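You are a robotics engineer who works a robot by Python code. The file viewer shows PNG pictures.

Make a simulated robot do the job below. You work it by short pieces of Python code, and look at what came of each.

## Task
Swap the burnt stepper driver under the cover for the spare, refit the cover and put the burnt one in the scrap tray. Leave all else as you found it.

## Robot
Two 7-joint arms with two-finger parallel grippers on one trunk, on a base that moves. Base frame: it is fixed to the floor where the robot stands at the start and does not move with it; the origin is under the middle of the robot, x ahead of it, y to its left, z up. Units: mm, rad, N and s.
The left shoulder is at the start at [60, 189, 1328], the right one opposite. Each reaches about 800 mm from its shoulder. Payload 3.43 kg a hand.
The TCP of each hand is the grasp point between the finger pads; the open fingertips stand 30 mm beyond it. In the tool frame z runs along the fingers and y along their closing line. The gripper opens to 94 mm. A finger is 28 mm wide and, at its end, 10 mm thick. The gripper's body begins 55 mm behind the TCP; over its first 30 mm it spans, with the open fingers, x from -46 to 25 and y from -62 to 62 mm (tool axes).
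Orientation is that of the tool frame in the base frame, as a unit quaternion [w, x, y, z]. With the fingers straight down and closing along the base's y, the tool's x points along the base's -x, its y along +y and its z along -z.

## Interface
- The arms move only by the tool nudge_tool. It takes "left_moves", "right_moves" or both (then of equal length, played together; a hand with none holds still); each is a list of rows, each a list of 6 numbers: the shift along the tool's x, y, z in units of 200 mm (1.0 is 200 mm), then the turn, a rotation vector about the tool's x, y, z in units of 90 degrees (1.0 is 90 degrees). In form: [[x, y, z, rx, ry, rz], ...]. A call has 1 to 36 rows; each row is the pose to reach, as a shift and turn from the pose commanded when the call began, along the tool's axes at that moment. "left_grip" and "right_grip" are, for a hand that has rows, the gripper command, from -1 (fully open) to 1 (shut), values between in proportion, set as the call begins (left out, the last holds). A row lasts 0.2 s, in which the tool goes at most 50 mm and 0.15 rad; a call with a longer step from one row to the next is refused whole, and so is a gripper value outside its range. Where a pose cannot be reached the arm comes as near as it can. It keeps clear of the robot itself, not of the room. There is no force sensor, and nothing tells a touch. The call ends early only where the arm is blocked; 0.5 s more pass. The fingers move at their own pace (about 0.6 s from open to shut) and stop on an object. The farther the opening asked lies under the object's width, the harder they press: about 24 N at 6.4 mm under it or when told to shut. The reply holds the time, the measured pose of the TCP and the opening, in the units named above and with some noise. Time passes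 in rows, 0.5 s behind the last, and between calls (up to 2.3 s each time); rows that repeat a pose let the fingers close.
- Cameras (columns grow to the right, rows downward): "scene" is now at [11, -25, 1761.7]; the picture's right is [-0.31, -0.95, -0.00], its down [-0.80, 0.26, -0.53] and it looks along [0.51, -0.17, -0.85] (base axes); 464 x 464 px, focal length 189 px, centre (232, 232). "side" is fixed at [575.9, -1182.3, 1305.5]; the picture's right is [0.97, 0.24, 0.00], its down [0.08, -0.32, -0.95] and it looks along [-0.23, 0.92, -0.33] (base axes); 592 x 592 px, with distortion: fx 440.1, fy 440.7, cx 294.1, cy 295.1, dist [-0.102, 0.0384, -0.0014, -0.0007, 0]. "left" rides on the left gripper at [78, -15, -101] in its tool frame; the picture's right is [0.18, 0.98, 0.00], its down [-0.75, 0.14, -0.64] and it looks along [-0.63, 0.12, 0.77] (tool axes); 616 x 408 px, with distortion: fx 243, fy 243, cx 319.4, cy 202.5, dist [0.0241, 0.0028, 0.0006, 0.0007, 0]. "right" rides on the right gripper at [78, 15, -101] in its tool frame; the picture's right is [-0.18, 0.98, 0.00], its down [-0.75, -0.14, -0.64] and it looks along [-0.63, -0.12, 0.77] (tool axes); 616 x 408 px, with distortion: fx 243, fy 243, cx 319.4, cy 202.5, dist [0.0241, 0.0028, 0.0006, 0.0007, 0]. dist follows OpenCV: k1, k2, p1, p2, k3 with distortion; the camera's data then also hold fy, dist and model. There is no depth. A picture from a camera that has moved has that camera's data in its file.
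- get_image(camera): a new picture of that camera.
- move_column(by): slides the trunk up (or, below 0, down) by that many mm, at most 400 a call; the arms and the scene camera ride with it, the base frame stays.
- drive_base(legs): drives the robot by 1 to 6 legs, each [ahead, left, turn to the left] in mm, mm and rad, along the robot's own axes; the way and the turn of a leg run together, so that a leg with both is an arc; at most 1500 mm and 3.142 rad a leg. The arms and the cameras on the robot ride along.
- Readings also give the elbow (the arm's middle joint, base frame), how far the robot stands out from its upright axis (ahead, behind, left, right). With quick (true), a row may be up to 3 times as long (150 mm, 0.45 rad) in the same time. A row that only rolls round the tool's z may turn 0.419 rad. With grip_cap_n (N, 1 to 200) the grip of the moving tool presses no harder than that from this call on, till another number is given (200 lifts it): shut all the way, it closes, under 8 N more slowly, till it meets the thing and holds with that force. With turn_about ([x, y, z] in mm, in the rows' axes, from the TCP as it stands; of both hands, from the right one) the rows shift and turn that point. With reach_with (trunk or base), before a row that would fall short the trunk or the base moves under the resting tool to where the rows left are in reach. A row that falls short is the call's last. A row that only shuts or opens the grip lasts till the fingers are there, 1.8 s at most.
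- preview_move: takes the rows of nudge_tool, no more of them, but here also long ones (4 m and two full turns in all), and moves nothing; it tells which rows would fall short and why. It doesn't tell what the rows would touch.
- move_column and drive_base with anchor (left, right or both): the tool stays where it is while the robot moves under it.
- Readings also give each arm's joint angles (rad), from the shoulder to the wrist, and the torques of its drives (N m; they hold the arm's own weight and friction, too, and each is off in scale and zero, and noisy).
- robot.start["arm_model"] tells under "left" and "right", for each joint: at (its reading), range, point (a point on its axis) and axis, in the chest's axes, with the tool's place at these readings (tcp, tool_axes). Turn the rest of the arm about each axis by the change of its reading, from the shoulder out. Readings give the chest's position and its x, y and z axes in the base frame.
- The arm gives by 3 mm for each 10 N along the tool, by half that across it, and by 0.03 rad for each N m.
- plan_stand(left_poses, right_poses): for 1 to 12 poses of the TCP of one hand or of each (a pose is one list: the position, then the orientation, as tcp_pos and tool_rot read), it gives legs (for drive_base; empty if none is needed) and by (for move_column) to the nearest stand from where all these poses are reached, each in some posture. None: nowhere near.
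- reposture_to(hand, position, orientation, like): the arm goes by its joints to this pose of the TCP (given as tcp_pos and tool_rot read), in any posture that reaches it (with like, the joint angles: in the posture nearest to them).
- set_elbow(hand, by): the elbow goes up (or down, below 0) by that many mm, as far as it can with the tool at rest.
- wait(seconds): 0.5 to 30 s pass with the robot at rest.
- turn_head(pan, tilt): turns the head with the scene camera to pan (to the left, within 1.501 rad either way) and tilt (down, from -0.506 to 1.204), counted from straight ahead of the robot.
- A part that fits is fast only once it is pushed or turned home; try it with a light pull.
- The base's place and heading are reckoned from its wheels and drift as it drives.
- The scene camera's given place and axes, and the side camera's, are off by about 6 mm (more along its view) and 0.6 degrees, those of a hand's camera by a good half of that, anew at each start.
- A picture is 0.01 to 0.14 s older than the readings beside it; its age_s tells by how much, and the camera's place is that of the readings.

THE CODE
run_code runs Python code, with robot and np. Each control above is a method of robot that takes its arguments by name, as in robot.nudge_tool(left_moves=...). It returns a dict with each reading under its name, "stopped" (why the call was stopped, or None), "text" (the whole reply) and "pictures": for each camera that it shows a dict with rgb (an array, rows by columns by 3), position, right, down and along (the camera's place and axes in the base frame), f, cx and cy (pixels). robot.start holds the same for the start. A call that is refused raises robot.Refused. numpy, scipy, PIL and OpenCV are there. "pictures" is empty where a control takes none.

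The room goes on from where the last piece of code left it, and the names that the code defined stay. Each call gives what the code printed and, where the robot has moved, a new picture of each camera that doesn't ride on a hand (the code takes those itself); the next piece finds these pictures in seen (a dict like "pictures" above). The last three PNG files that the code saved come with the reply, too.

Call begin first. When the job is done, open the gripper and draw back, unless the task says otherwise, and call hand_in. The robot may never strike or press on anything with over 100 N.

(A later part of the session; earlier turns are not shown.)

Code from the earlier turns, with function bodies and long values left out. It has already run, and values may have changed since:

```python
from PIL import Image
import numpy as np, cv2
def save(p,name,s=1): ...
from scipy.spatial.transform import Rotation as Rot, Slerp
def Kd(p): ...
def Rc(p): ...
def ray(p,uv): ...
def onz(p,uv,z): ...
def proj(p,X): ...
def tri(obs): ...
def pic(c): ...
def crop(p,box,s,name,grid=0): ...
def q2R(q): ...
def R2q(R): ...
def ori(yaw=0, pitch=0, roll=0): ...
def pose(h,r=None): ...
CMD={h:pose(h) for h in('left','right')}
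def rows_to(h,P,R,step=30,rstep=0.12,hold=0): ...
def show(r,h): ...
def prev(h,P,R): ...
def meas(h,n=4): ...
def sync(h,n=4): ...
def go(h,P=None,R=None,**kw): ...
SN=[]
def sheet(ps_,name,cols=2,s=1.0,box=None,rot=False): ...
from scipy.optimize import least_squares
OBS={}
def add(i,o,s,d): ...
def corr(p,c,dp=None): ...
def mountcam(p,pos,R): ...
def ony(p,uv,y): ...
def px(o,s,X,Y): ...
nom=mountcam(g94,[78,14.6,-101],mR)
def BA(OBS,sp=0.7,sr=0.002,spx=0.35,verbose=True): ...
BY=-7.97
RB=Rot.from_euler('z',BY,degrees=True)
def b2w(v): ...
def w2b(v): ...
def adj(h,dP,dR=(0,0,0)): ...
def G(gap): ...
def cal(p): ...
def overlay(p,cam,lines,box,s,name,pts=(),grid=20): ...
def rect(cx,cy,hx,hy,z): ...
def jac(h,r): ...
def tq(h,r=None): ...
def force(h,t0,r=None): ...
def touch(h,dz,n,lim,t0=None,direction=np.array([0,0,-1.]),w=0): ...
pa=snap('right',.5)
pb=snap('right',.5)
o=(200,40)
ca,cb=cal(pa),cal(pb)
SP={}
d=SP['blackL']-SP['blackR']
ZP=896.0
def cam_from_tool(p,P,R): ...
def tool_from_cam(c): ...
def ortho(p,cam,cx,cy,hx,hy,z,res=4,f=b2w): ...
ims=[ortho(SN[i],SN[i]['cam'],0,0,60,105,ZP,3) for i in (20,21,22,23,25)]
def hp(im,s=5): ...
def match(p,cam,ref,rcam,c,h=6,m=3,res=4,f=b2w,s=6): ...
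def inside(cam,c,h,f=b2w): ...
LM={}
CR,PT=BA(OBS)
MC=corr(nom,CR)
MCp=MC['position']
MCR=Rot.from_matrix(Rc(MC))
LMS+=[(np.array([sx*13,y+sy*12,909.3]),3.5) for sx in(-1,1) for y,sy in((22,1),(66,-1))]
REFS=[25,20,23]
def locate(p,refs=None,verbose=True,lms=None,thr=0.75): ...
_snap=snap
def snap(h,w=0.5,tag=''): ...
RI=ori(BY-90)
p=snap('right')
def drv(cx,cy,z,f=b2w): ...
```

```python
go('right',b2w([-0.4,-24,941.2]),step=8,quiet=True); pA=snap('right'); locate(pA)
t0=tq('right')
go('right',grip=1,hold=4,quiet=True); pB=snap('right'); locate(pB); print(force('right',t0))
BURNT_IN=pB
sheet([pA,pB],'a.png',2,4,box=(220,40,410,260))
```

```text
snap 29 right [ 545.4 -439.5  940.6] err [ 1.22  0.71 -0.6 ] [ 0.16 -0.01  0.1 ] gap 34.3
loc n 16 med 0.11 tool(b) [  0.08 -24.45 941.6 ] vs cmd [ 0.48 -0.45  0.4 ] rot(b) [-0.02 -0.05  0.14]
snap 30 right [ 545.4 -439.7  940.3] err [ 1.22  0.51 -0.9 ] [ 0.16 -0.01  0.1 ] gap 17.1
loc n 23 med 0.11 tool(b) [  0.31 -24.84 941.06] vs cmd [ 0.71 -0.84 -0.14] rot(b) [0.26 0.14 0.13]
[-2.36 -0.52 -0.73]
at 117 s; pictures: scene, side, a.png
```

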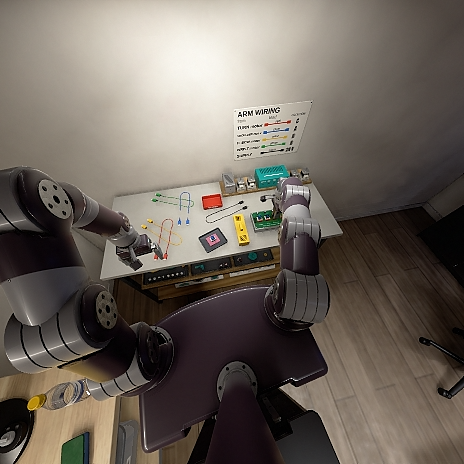

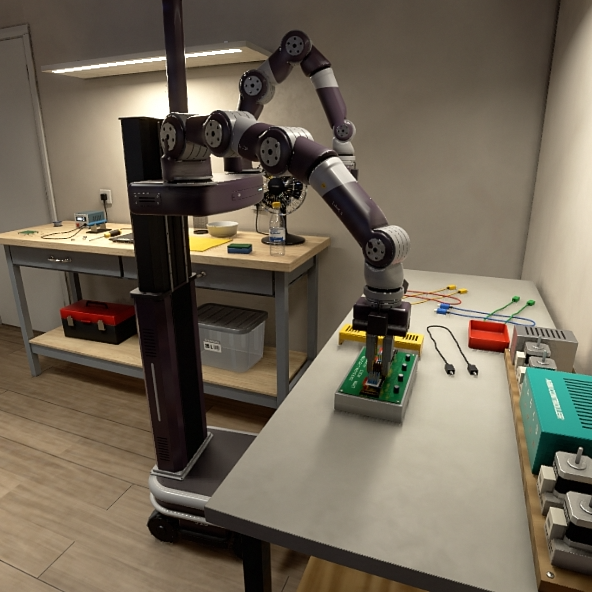

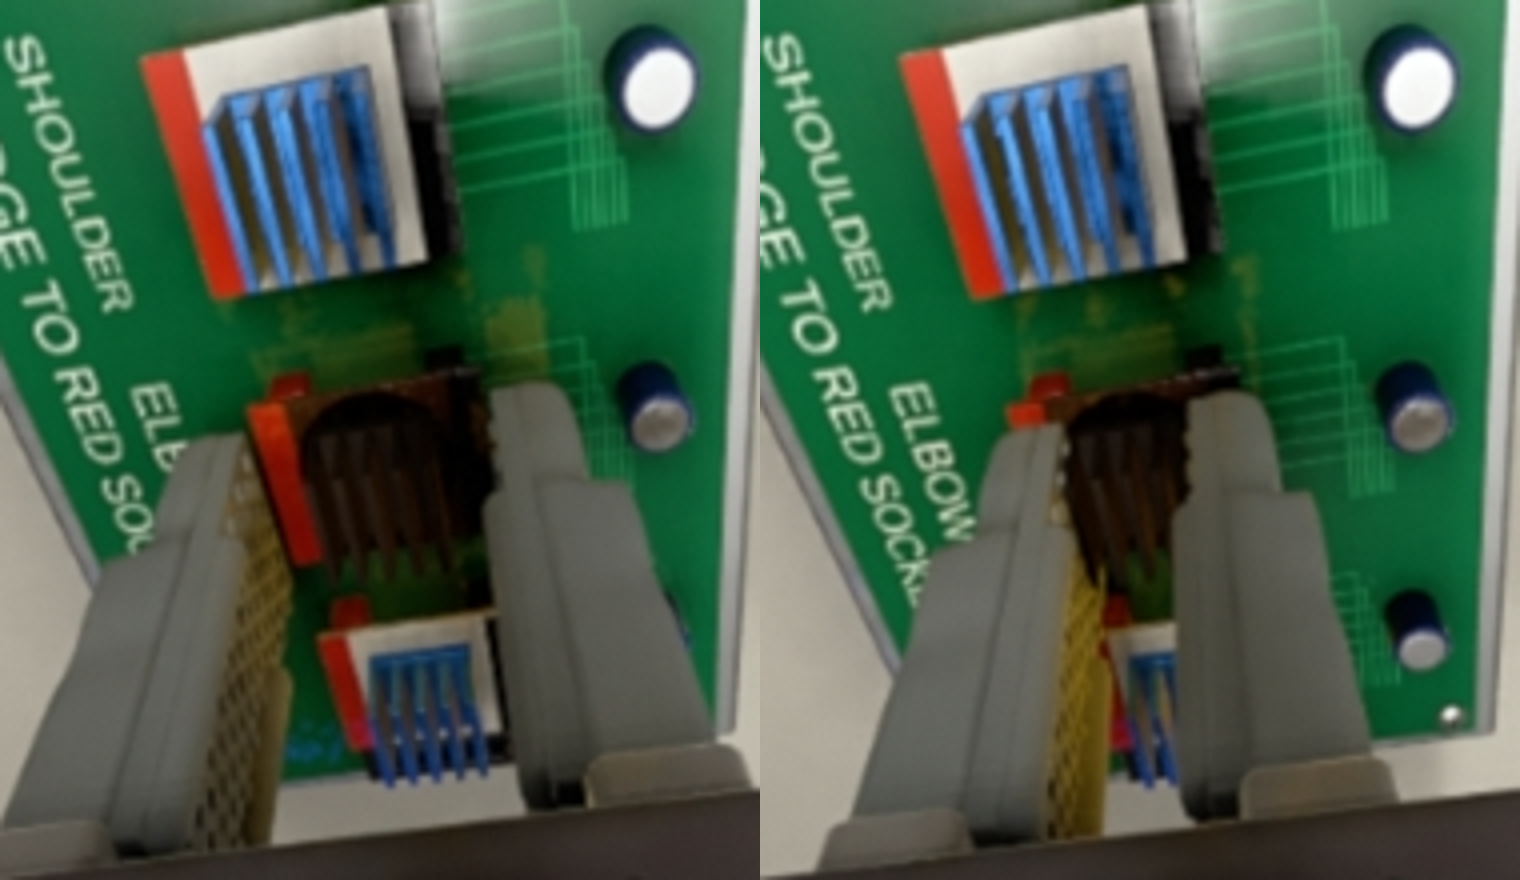

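```python
go('right',b2w([0,-24,941.2]),quiet=True); p=snap('right'); locate(p); print(force('right',t0))
BURNT_IN=p; PULL=[p]
for z in (943,945,947,949):
    go('right',b2w([0,-24,z]),step=2,quiet=True); p=snap('right'); locate(p); F=force('right',t0); print('   F',F); PULL.append(p)
    if np.linalg.norm(F)>25: break
sheet(PULL,'a.png',3,3.5,box=(250,80,390,220))
```

```text
snap 31 right [ 545.5 -439.7  940.3] err [ 0.93  0.57 -0.9 ] [0.17 0.15 0.1 ] gap 17.1
loc n 23 med 0.13 tool(b) [  0.37 -24.81 941.08] vs cmd [ 0.37 -0.81 -0.12] rot(b) [0.23 0.21 0.14]
[ 1.12  1.38 -1.09]
snap 32 right [ 545.4 -439.7  940.3] err [ 0.83  0.57 -2.7 ] [0.17 0.15 0.1 ] gap 17.1
loc n 23 med 0.11 tool(b) [  0.33 -24.79 941.08] vs cmd [ 0.33 -0.79 -1.92] rot(b) [0.2  0.17 0.14]
   F [-0.42  2.29  3.5 ]
snap 33 right [ 545.3 -441.1  946. ] err [ 0.73 -0.83  1.  ] [0.17 0.15 0.1 ] gap 17.1
loc n 23 med 0.12 tool(b) [  0.64 -24.49 944.73] vs cmd [ 0.64 -0.49 -0.27] rot(b) [0.22 0.19 0.14]
   F [ 0.89  0.71 -0.24]
snap 34 right [ 544.1 -440.3  947.3] err [-0.47 -0.03  0.3 ] [0.17 0.15 0.1 ] gap 17.1
loc n 23 med 0.14 tool(b) [  0.11 -24.85 946.2 ] vs cmd [ 0.11 -0.85 -0.8 ] rot(b) [0.24 0.21 0.14]
   F [ 0.04 -0.03  0.1 ]
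snap 35 right [ 545.7 -441.6  947.9] err [ 1.13 -1.33 -1.1 ] [0.17 0.15 0.1 ] gap 17.1
loc n 23 med 0.08 tool(b) [  0.93 -24.99 948.42] vs cmd [ 0.93 -0.99 -0.58] rot(b) [0.26 0.13 0.14]
   F [-0.03 -0.07  0.27]
at 122 s; pictures: scene, side, a.png
```

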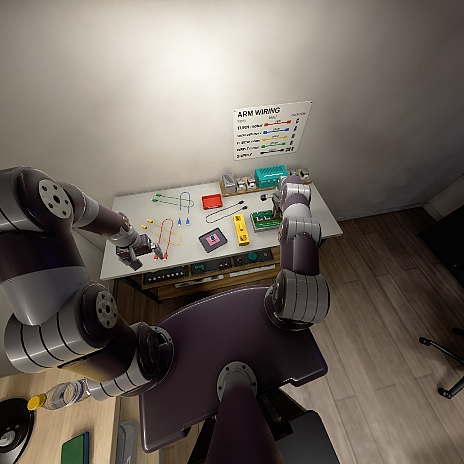

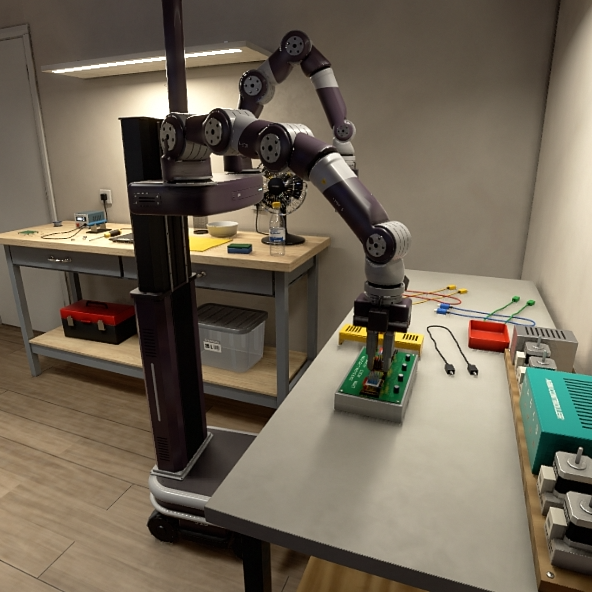

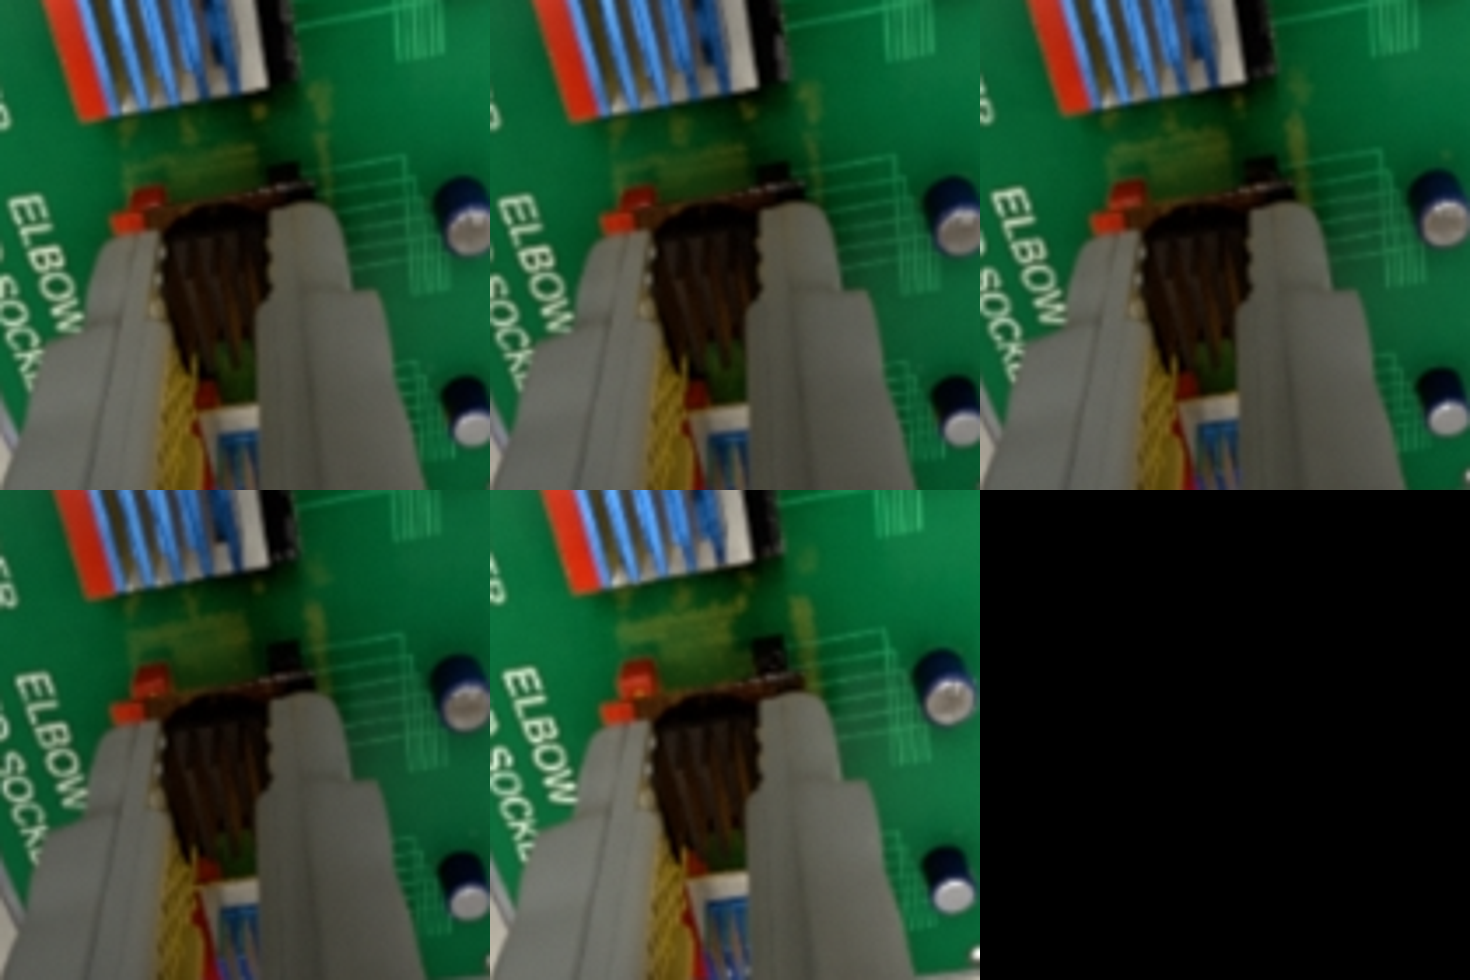

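```python
go('right',b2w([0,-24,953]),step=2,quiet=True); p=snap('right'); locate(p); PULL.append(p)
go('right',b2w([0,-24,960]),step=4,quiet=True); p=snap('right'); locate(p); PULL.append(p)
go('right',b2w([0,-24,995]),step=10,quiet=True); p=snap('right'); locate(p); PULL.append(p)
crop(p,(250,50,390,190),8,'a.png',10)
pd=pic('side'); crop(pd,(340,300,420,410),10,'b.png',20)
BP=b2w([-55,-155,0]); prev('right',BP+[0,0,905],RI)
```

```text
snap 36 right [ 545.9 -440.5  952.4] err [ 1.33 -0.23 -0.6 ] [0.17 0.15 0.1 ] gap 17.1
loc n 23 med 0.12 tool(b) [  0.2  -24.76 952.36] vs cmd [ 0.2  -0.76 -0.64] rot(b) [0.22 0.19 0.14]
snap 37 right [ 544.6 -440.4  959.5] err [ 0.03 -0.13 -0.5 ] [0.17 0.15 0.1 ] gap 17.1
loc n 23 med 0.14 tool(b) [  0.26 -24.67 958.95] vs cmd [ 0.26 -0.67 -1.05] rot(b) [0.22 0.15 0.15]
snap 38 right [ 544.  -441.1  994.6] err [-0.57 -0.83 -0.4 ] [0.17 0.15 0.1 ] gap 17.1
loc n 24 med 0.1 tool(b) [ -0.04 -24.41 994.15] vs cmd [-0.04 -0.41 -0.85] rot(b) [0.07 0.06 0.14]
right hand would fall short: row 3 (row 3: joint 6 at its end (1 is at the shoulder); short by 18.0 mm and 0.0 rad; the last pose is in reach with the trunk moved by -50.0 mm; with reach_with the robot looks for a place from which the rows are in reach)
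at 126 s; pictures: scene, side, a.png, b.png
```

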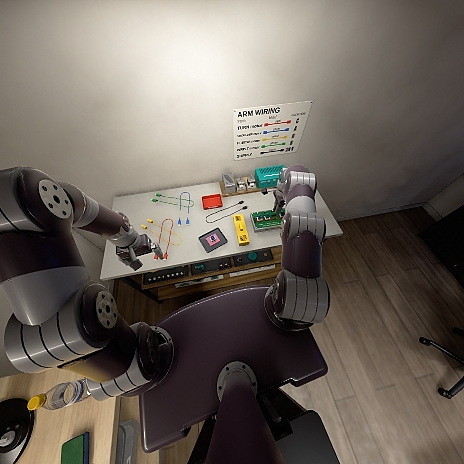

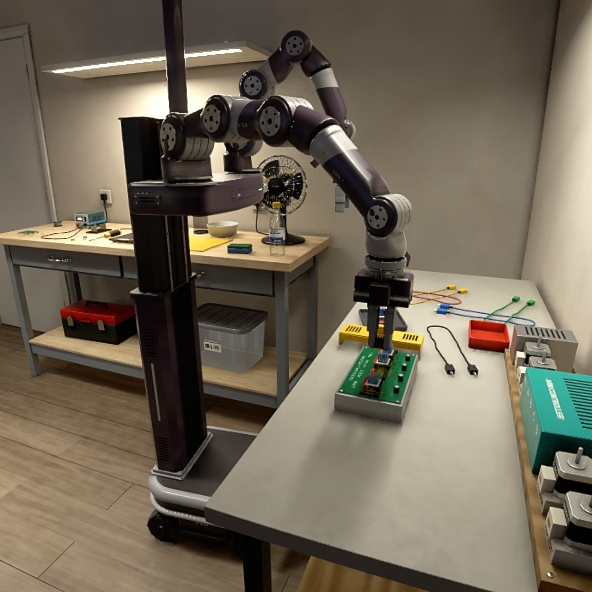

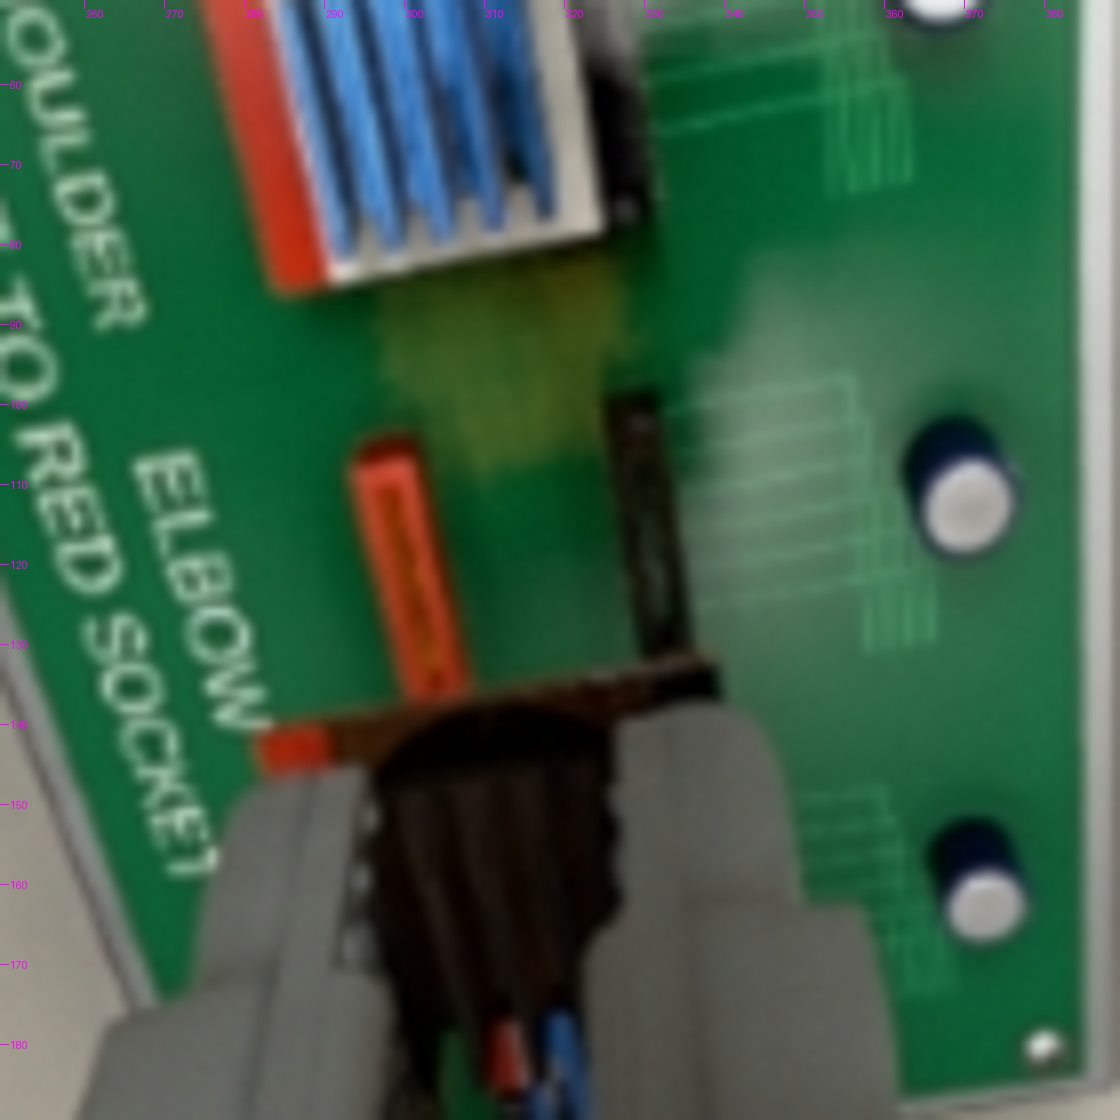

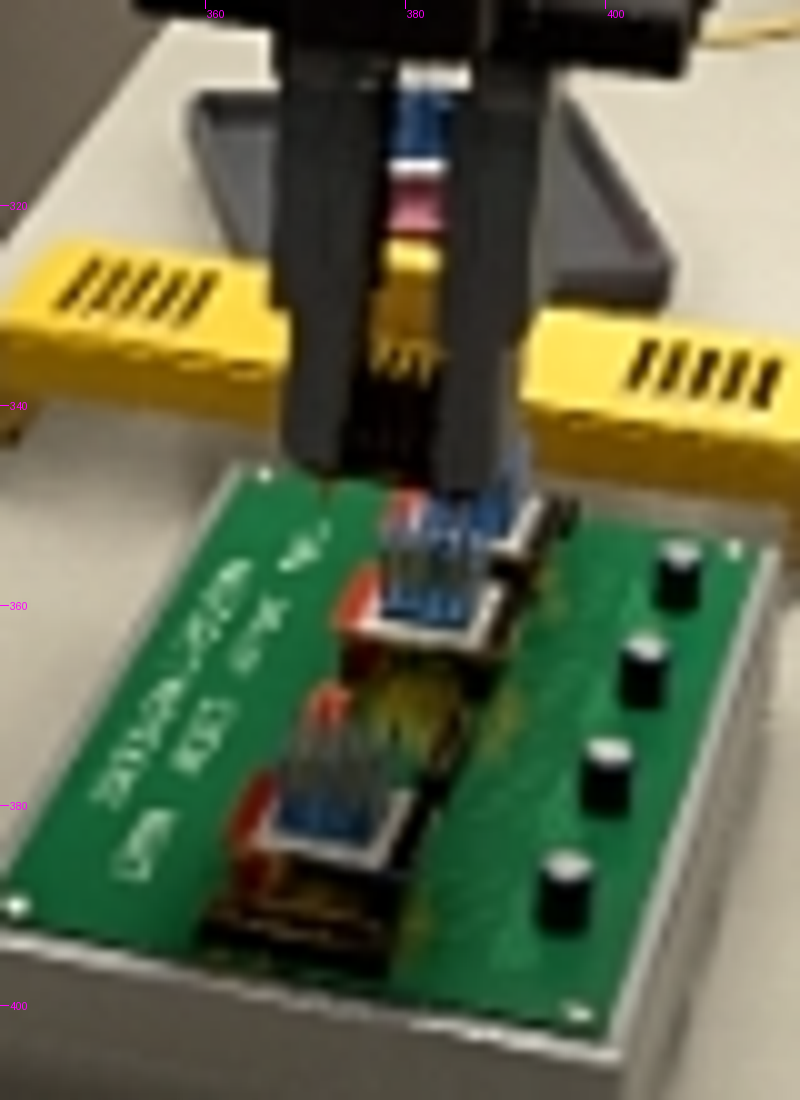

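```python
BP=b2w([-88,-125,0]); prev('right',BP+[0,0,898],RI)
go('right',BP+[0,0,990],quiet=True)
go('right',BP+[0,0,912],step=15,quiet=True); p=snap('right')
t0=touch('right',1.5,11,2.5)
pd=pic('side'); crop(pd,(270,340,370,450),8,'b.png',20)
```

```text
every row is in reach
snap 39 right [ 443.6 -528.1  912. ] err [ 0.18 -0.01  0.  ] [0.  0.  0.1] gap 17.1
cmd [ 443.42 -528.09  909.  ] meas [ 442.9 -529.9  909.3] F [-0.52 -0.51  0.37] gap 17.1
cmd [ 443.42 -528.09  907.5 ] meas [ 442.3 -527.7  905.9] F [-0.34 -0.65  0.59] gap 17.1
cmd [ 443.42 -528.09  906.  ] meas [ 443.8 -527.3  905.9] F [-0.34 -0.42  0.63] gap 17.1
cmd [ 443.42 -528.09  904.5 ] meas [ 443.4 -528.1  905.1] F [-0.3  -0.29  0.37] gap 17.1
cmd [ 443.42 -528.09  903.  ] meas [ 442.7 -526.6  902.8] F [-0.42 -0.55  0.6 ] gap 17.1
cmd [ 443.42 -528.09  901.5 ] meas [ 443.  -527.3  901.2] F [-0.45 -0.34  0.38] gap 17.1
cmd [ 443.42 -528.09  900.  ] meas [ 443.3 -527.3  901.1] F [ 0.58 -0.28 -2.64] gap 17.1
at 134 s; pictures: scene, side, b.png
```

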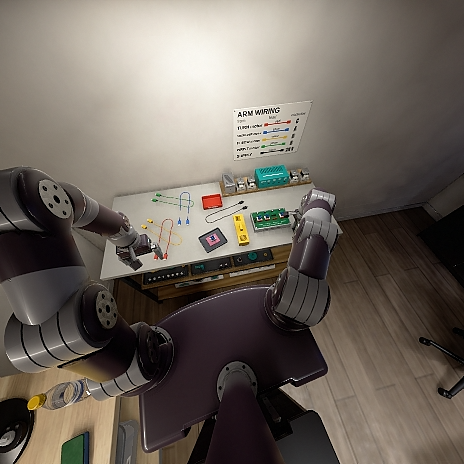

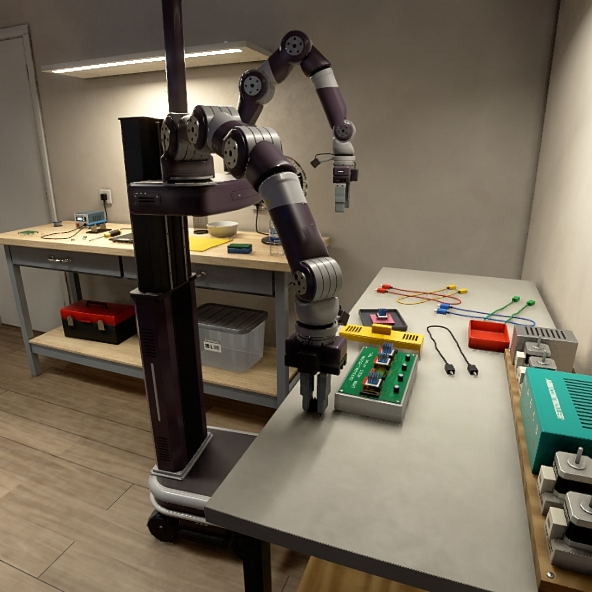

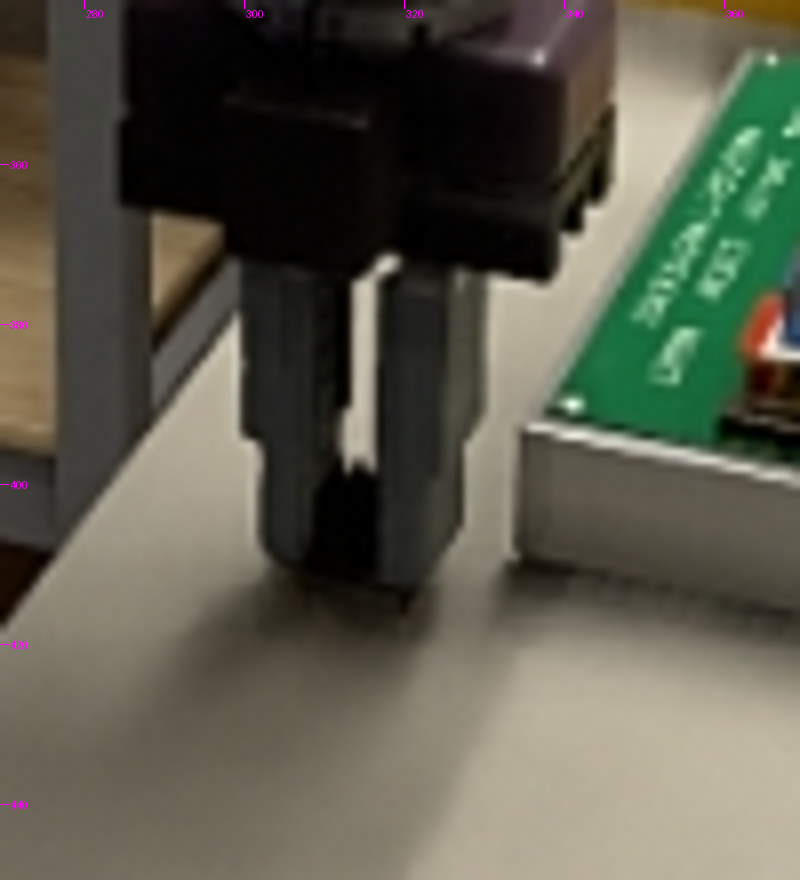

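```python
go('right',BP+[0,0,900.8],quiet=True)
go('right',grip=G(34),hold=3,quiet=True); BPARK=snap('right')
go('right',BP+[0,0,975],step=15,quiet=True); BP2=snap('right')
go('right',b2w([0,-40,975]),grip=G(70),quiet=True)
go('right',b2w([0,-50,960]),quiet=True); p=snap('right'); locate(p); EMPTY=p
Image.fromarray(ortho(p,p['cam'],0,-22,25,25,905,16)[::-1,::-1]).save('a.png')
sheet([BPARK,BP2],'b.png',2,3,box=(220,40,420,240))
crop(p,(250,20,390,150),8,'c.png',10)
```

```text
snap 40 right [ 443.  -526.9  901.3] err [-0.42  1.19  0.5 ] [0.09 0.08 0.1 ] gap 33.9
snap 41 right [ 444.1 -528.6  975. ] err [ 0.68 -0.51  0.  ] [0.09 0.08 0.1 ] gap 33.9
snap 42 right [ 540.5 -465.4  960.2] err [-0.47  0.62  0.2 ] [-0.09 -0.08 -0.06] gap 69.9
loc n 18 med 0.12 tool(b) [  0.33 -50.16 959.72] vs cmd [ 0.33 -0.16 -0.28] rot(b) [-0.02  0.05  0.04]
at 141 s; pictures: scene, side, a.png, b.png, c.png
```

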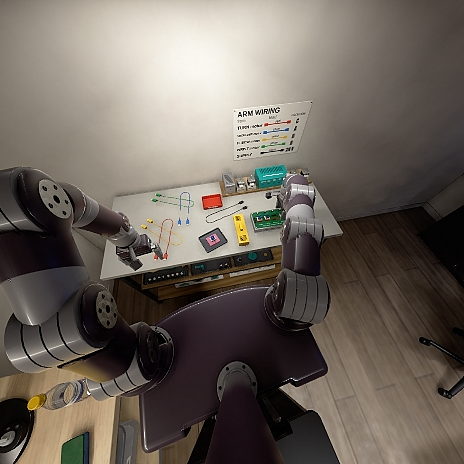

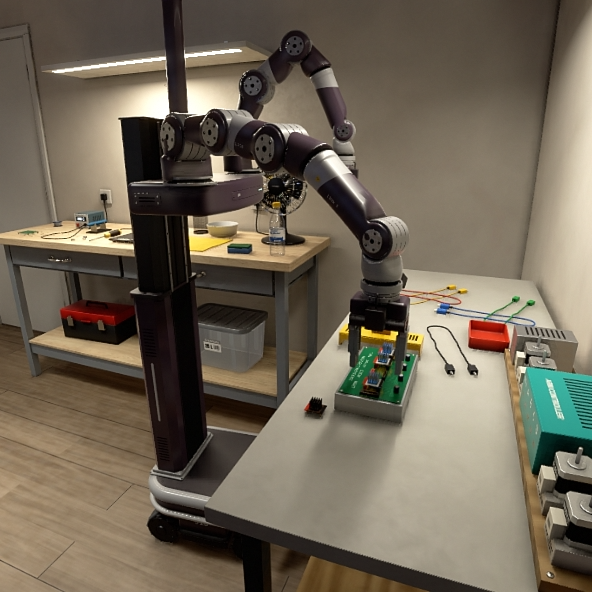

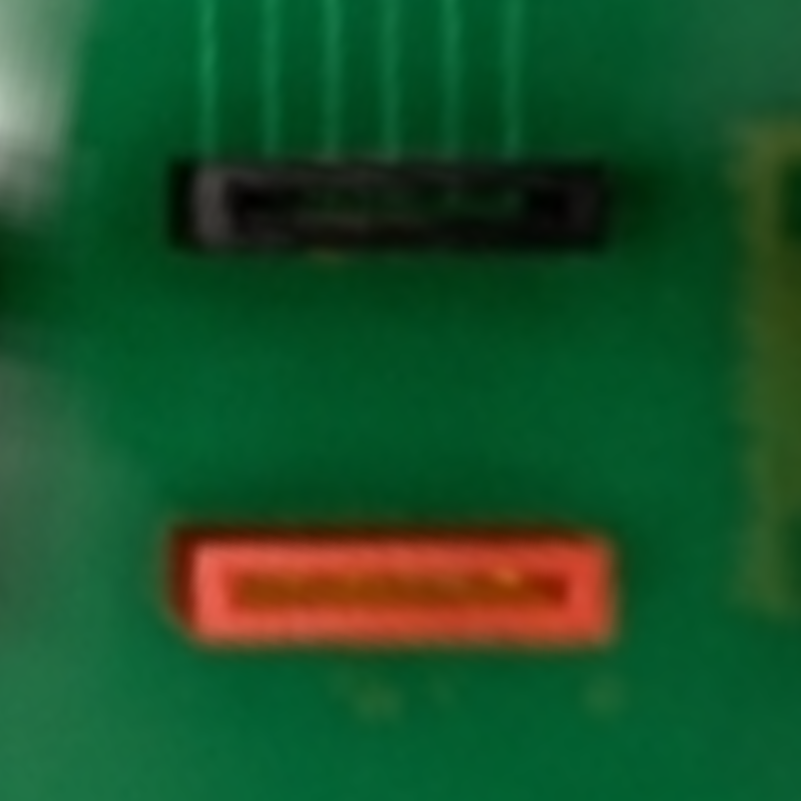

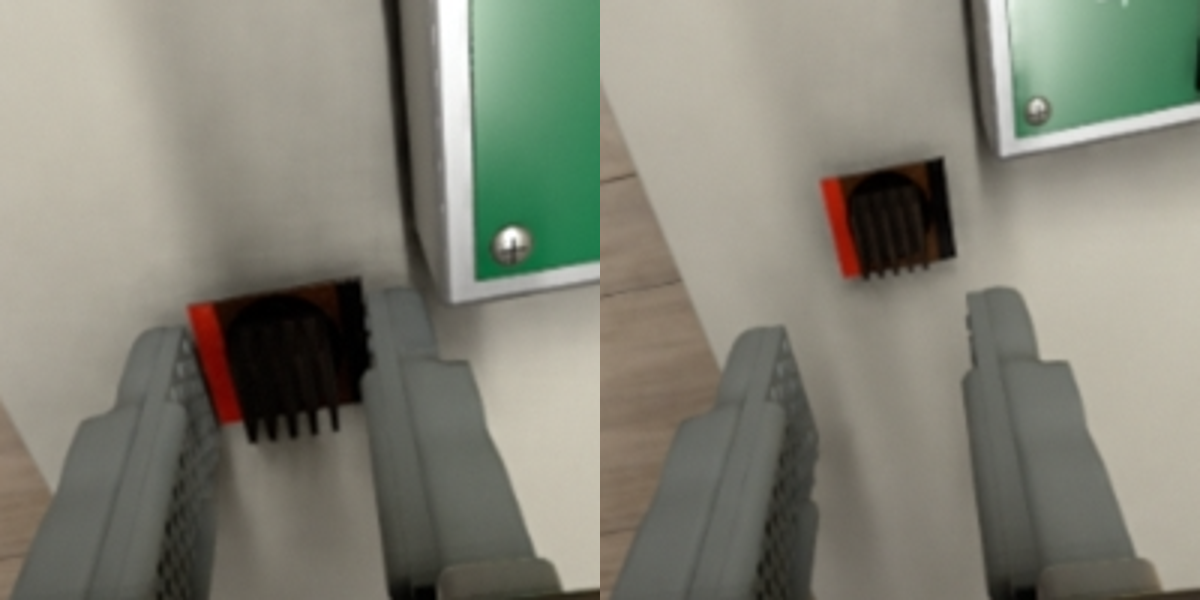

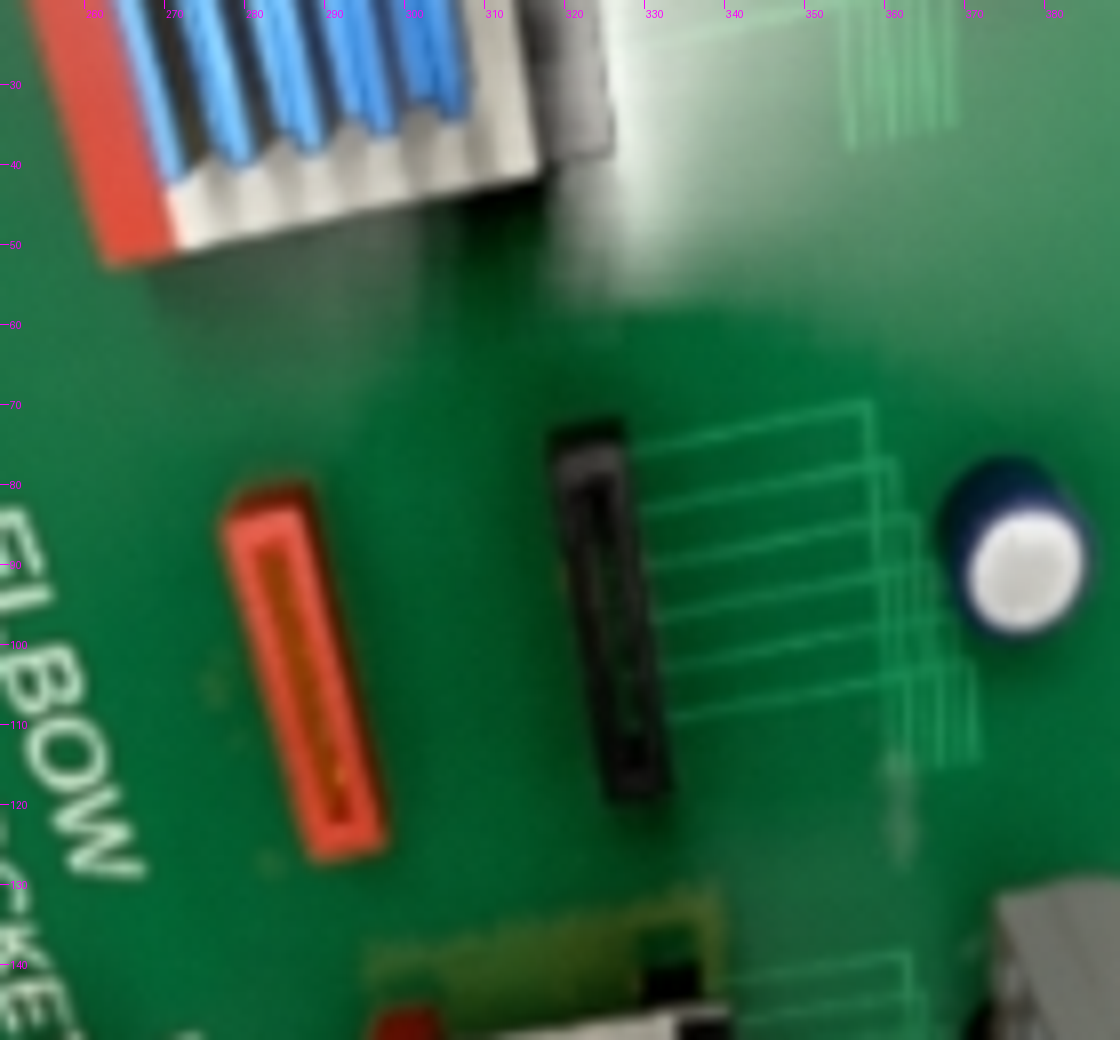

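```python
SC=np.array([531.7,-68.7,0]); SY=14.0
def s2w(v): return SC+Rot.from_euler('z',SY+180,degrees=True).apply(v)   # driver frame like the board's: red at -x
go('right',b2w([0,-40,1010]),quiet=True)
go('right',[540,-250,1020],ori(0),grip=G(34),quiet=True)
go('right',s2w([0,-2.5,1000]),ori(SY+90),quiet=True)
go('right',s2w([0,-2.5,940]),step=15,quiet=True); p=snap('right')
overlay(p,cam_from_tool(p,p['cP'],p['cR']),drv(0,0,880.5,s2w),(250,70,390,200),8,'a.png',grid=10)
print(p['q'])
```

```text
snap 43 right [532.3 -66.5 939.5] err [ 1.2  -0.23 -0.5 ] [-0.34  0.12 -0.19] gap 33.8
[-0.257, 1.281, 0.22, 1.08, -0.009, 0.56, -1.548]
at 151 s; pictures: scene, side, a.png
```

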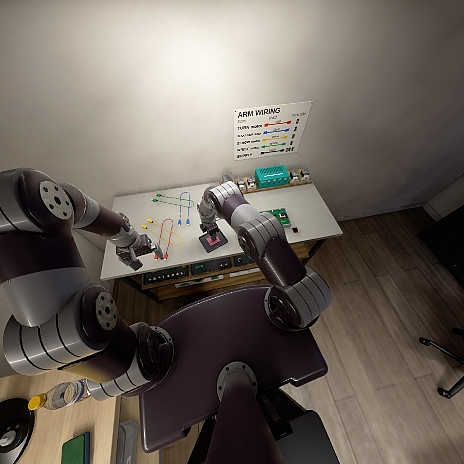

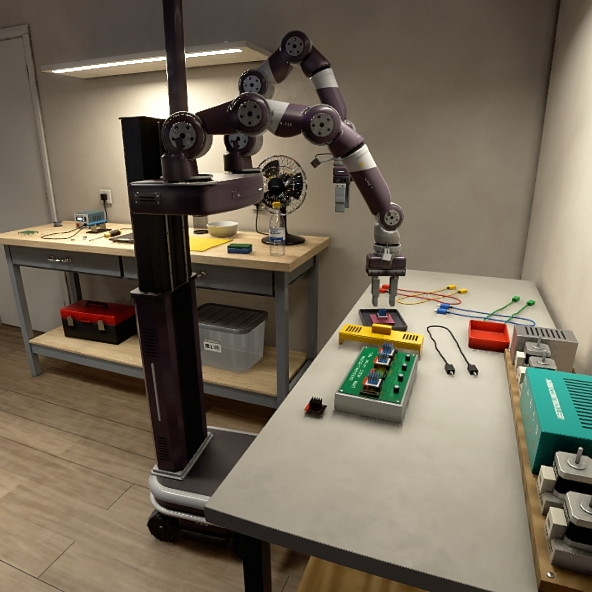

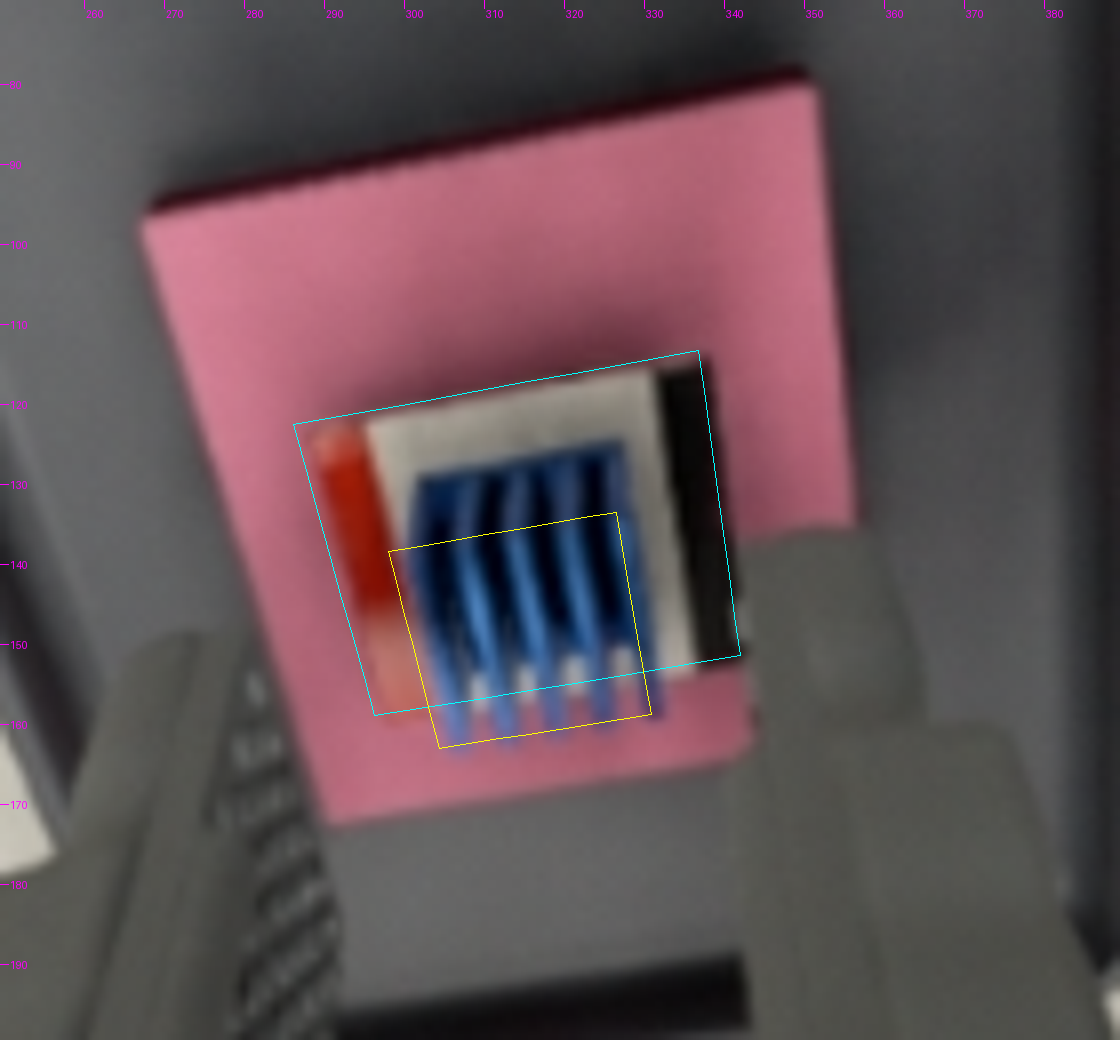

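```python
SC=s2w([1.2,-0.6,0])
go('right',s2w([0,-2.5,913]),step=8,quiet=True); p=snap('right')
overlay(p,cam_from_tool(p,p['cP'],p['cR']),drv(0,0,880.5,s2w),(255,110,375,220),9,'a.png',grid=10)
overlay(SN[29],SN[29]['cam'],drv(0,-22,909.3),(255,110,375,220),9,'b.png',grid=10)
```

```text
snap 44 right [531.9 -66.8 913.4] err [ 2.11 -0.82  0.4 ] [-0.34  0.12 -0.19] gap 33.8
at 153 s; pictures: scene, side, a.png, b.png
```

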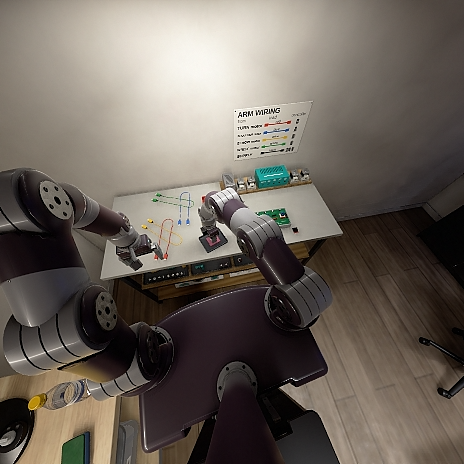

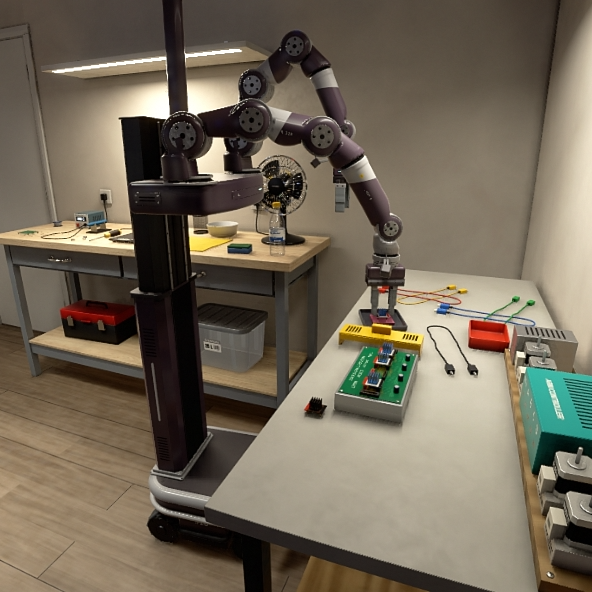

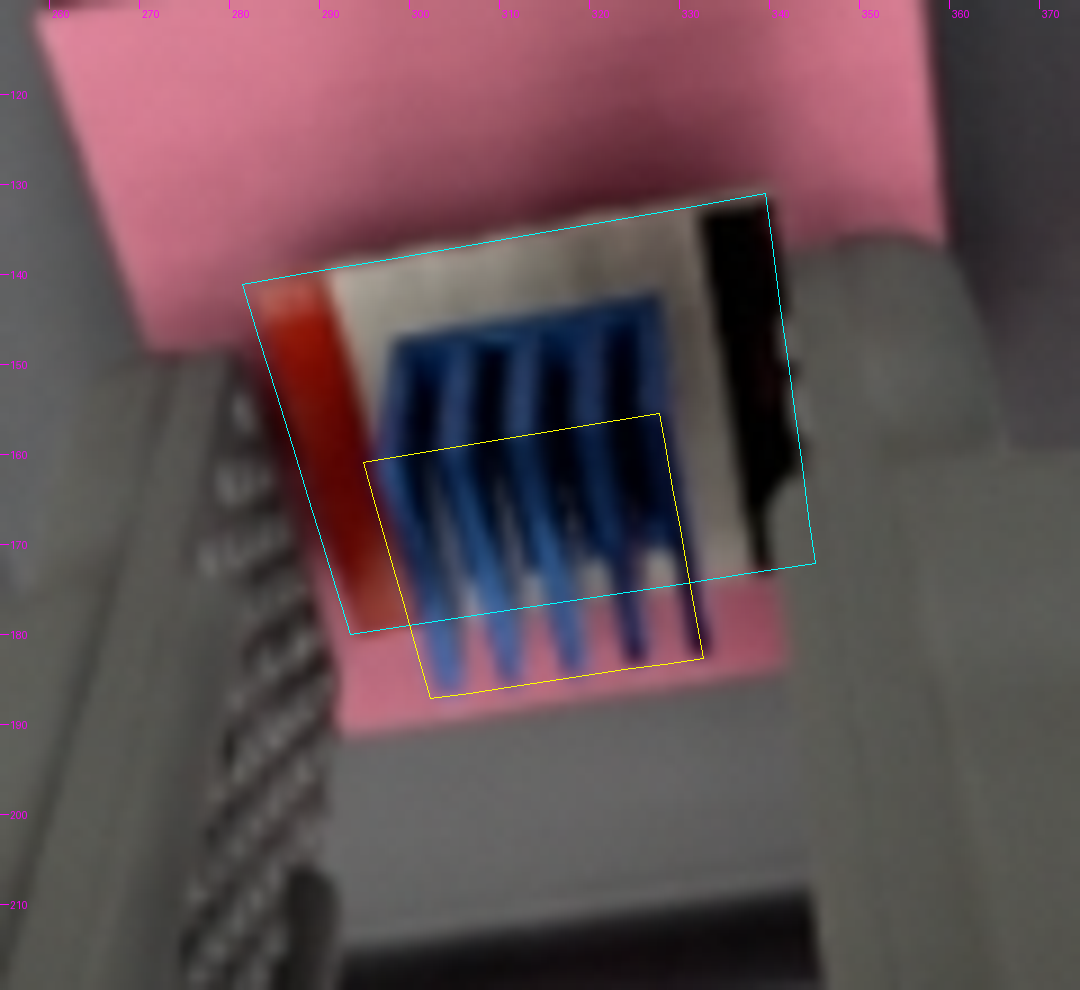

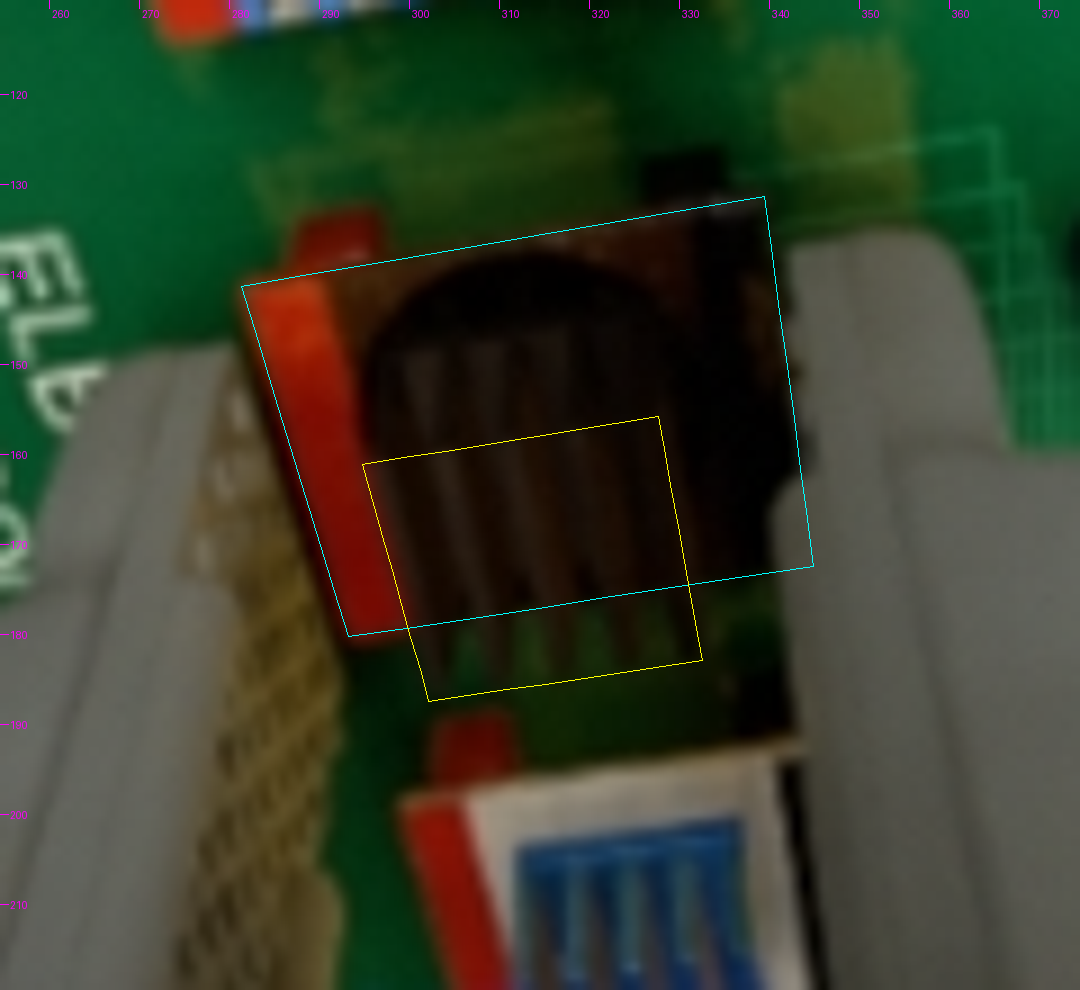

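```python
go('right',s2w([0.2,-2.8,912.4]),quiet=True); p=snap('right'); t0=tq('right')
go('right',grip=1,hold=4,quiet=True); pG=snap('right'); print(force('right',t0))
for z in (915,919,925):
    go('right',s2w([0.2,-2.8,z]),step=2,quiet=True); p=snap('right'); print(force('right',t0))
go('right',s2w([0.2,-2.8,960]),step=10,quiet=True); pH=snap('right'); print(force('right',t0))
sheet([pG,pH],'a.png',2,3,box=(200,20,440,240))
sheet([pH,PULL[-1]],'b.png',2,9,box=(270,120,350,195))
```

```text
snap 45 right [532.1 -64.1 911.8] err [ 2.58  1.64 -0.6 ] [-0.34  0.12 -0.19] gap 33.8
snap 46 right [531.9 -64.3 911.8] err [ 2.38  1.44 -0.6 ] [-0.34  0.12 -0.19] gap 17.1
[0.   0.02 0.05]
snap 47 right [530.2 -65.9 914.3] err [ 0.68 -0.16 -0.7 ] [-0.34  0.12 -0.19] gap 17.1
[ 0.05 -0.12 -0.08]
snap 48 right [529.9 -64.2 919.1] err [0.38 1.54 0.1 ] [-0.34  0.12 -0.19] gap 17.1
[ 0.12 -0.04 -0.01]
snap 49 right [530.1 -66.2 923.8] err [ 0.58 -0.46 -1.2 ] [-0.34  0.12 -0.19] gap 17.1
[0.   0.1  0.04]
snap 50 right [529.7 -67.  959.9] err [ 0.18 -1.26 -0.1 ] [-0.34  0.12 -0.19] gap 17.1
[ 0.09 -0.01  0.03]
at 162 s; pictures: scene, side, a.png, b.png
```

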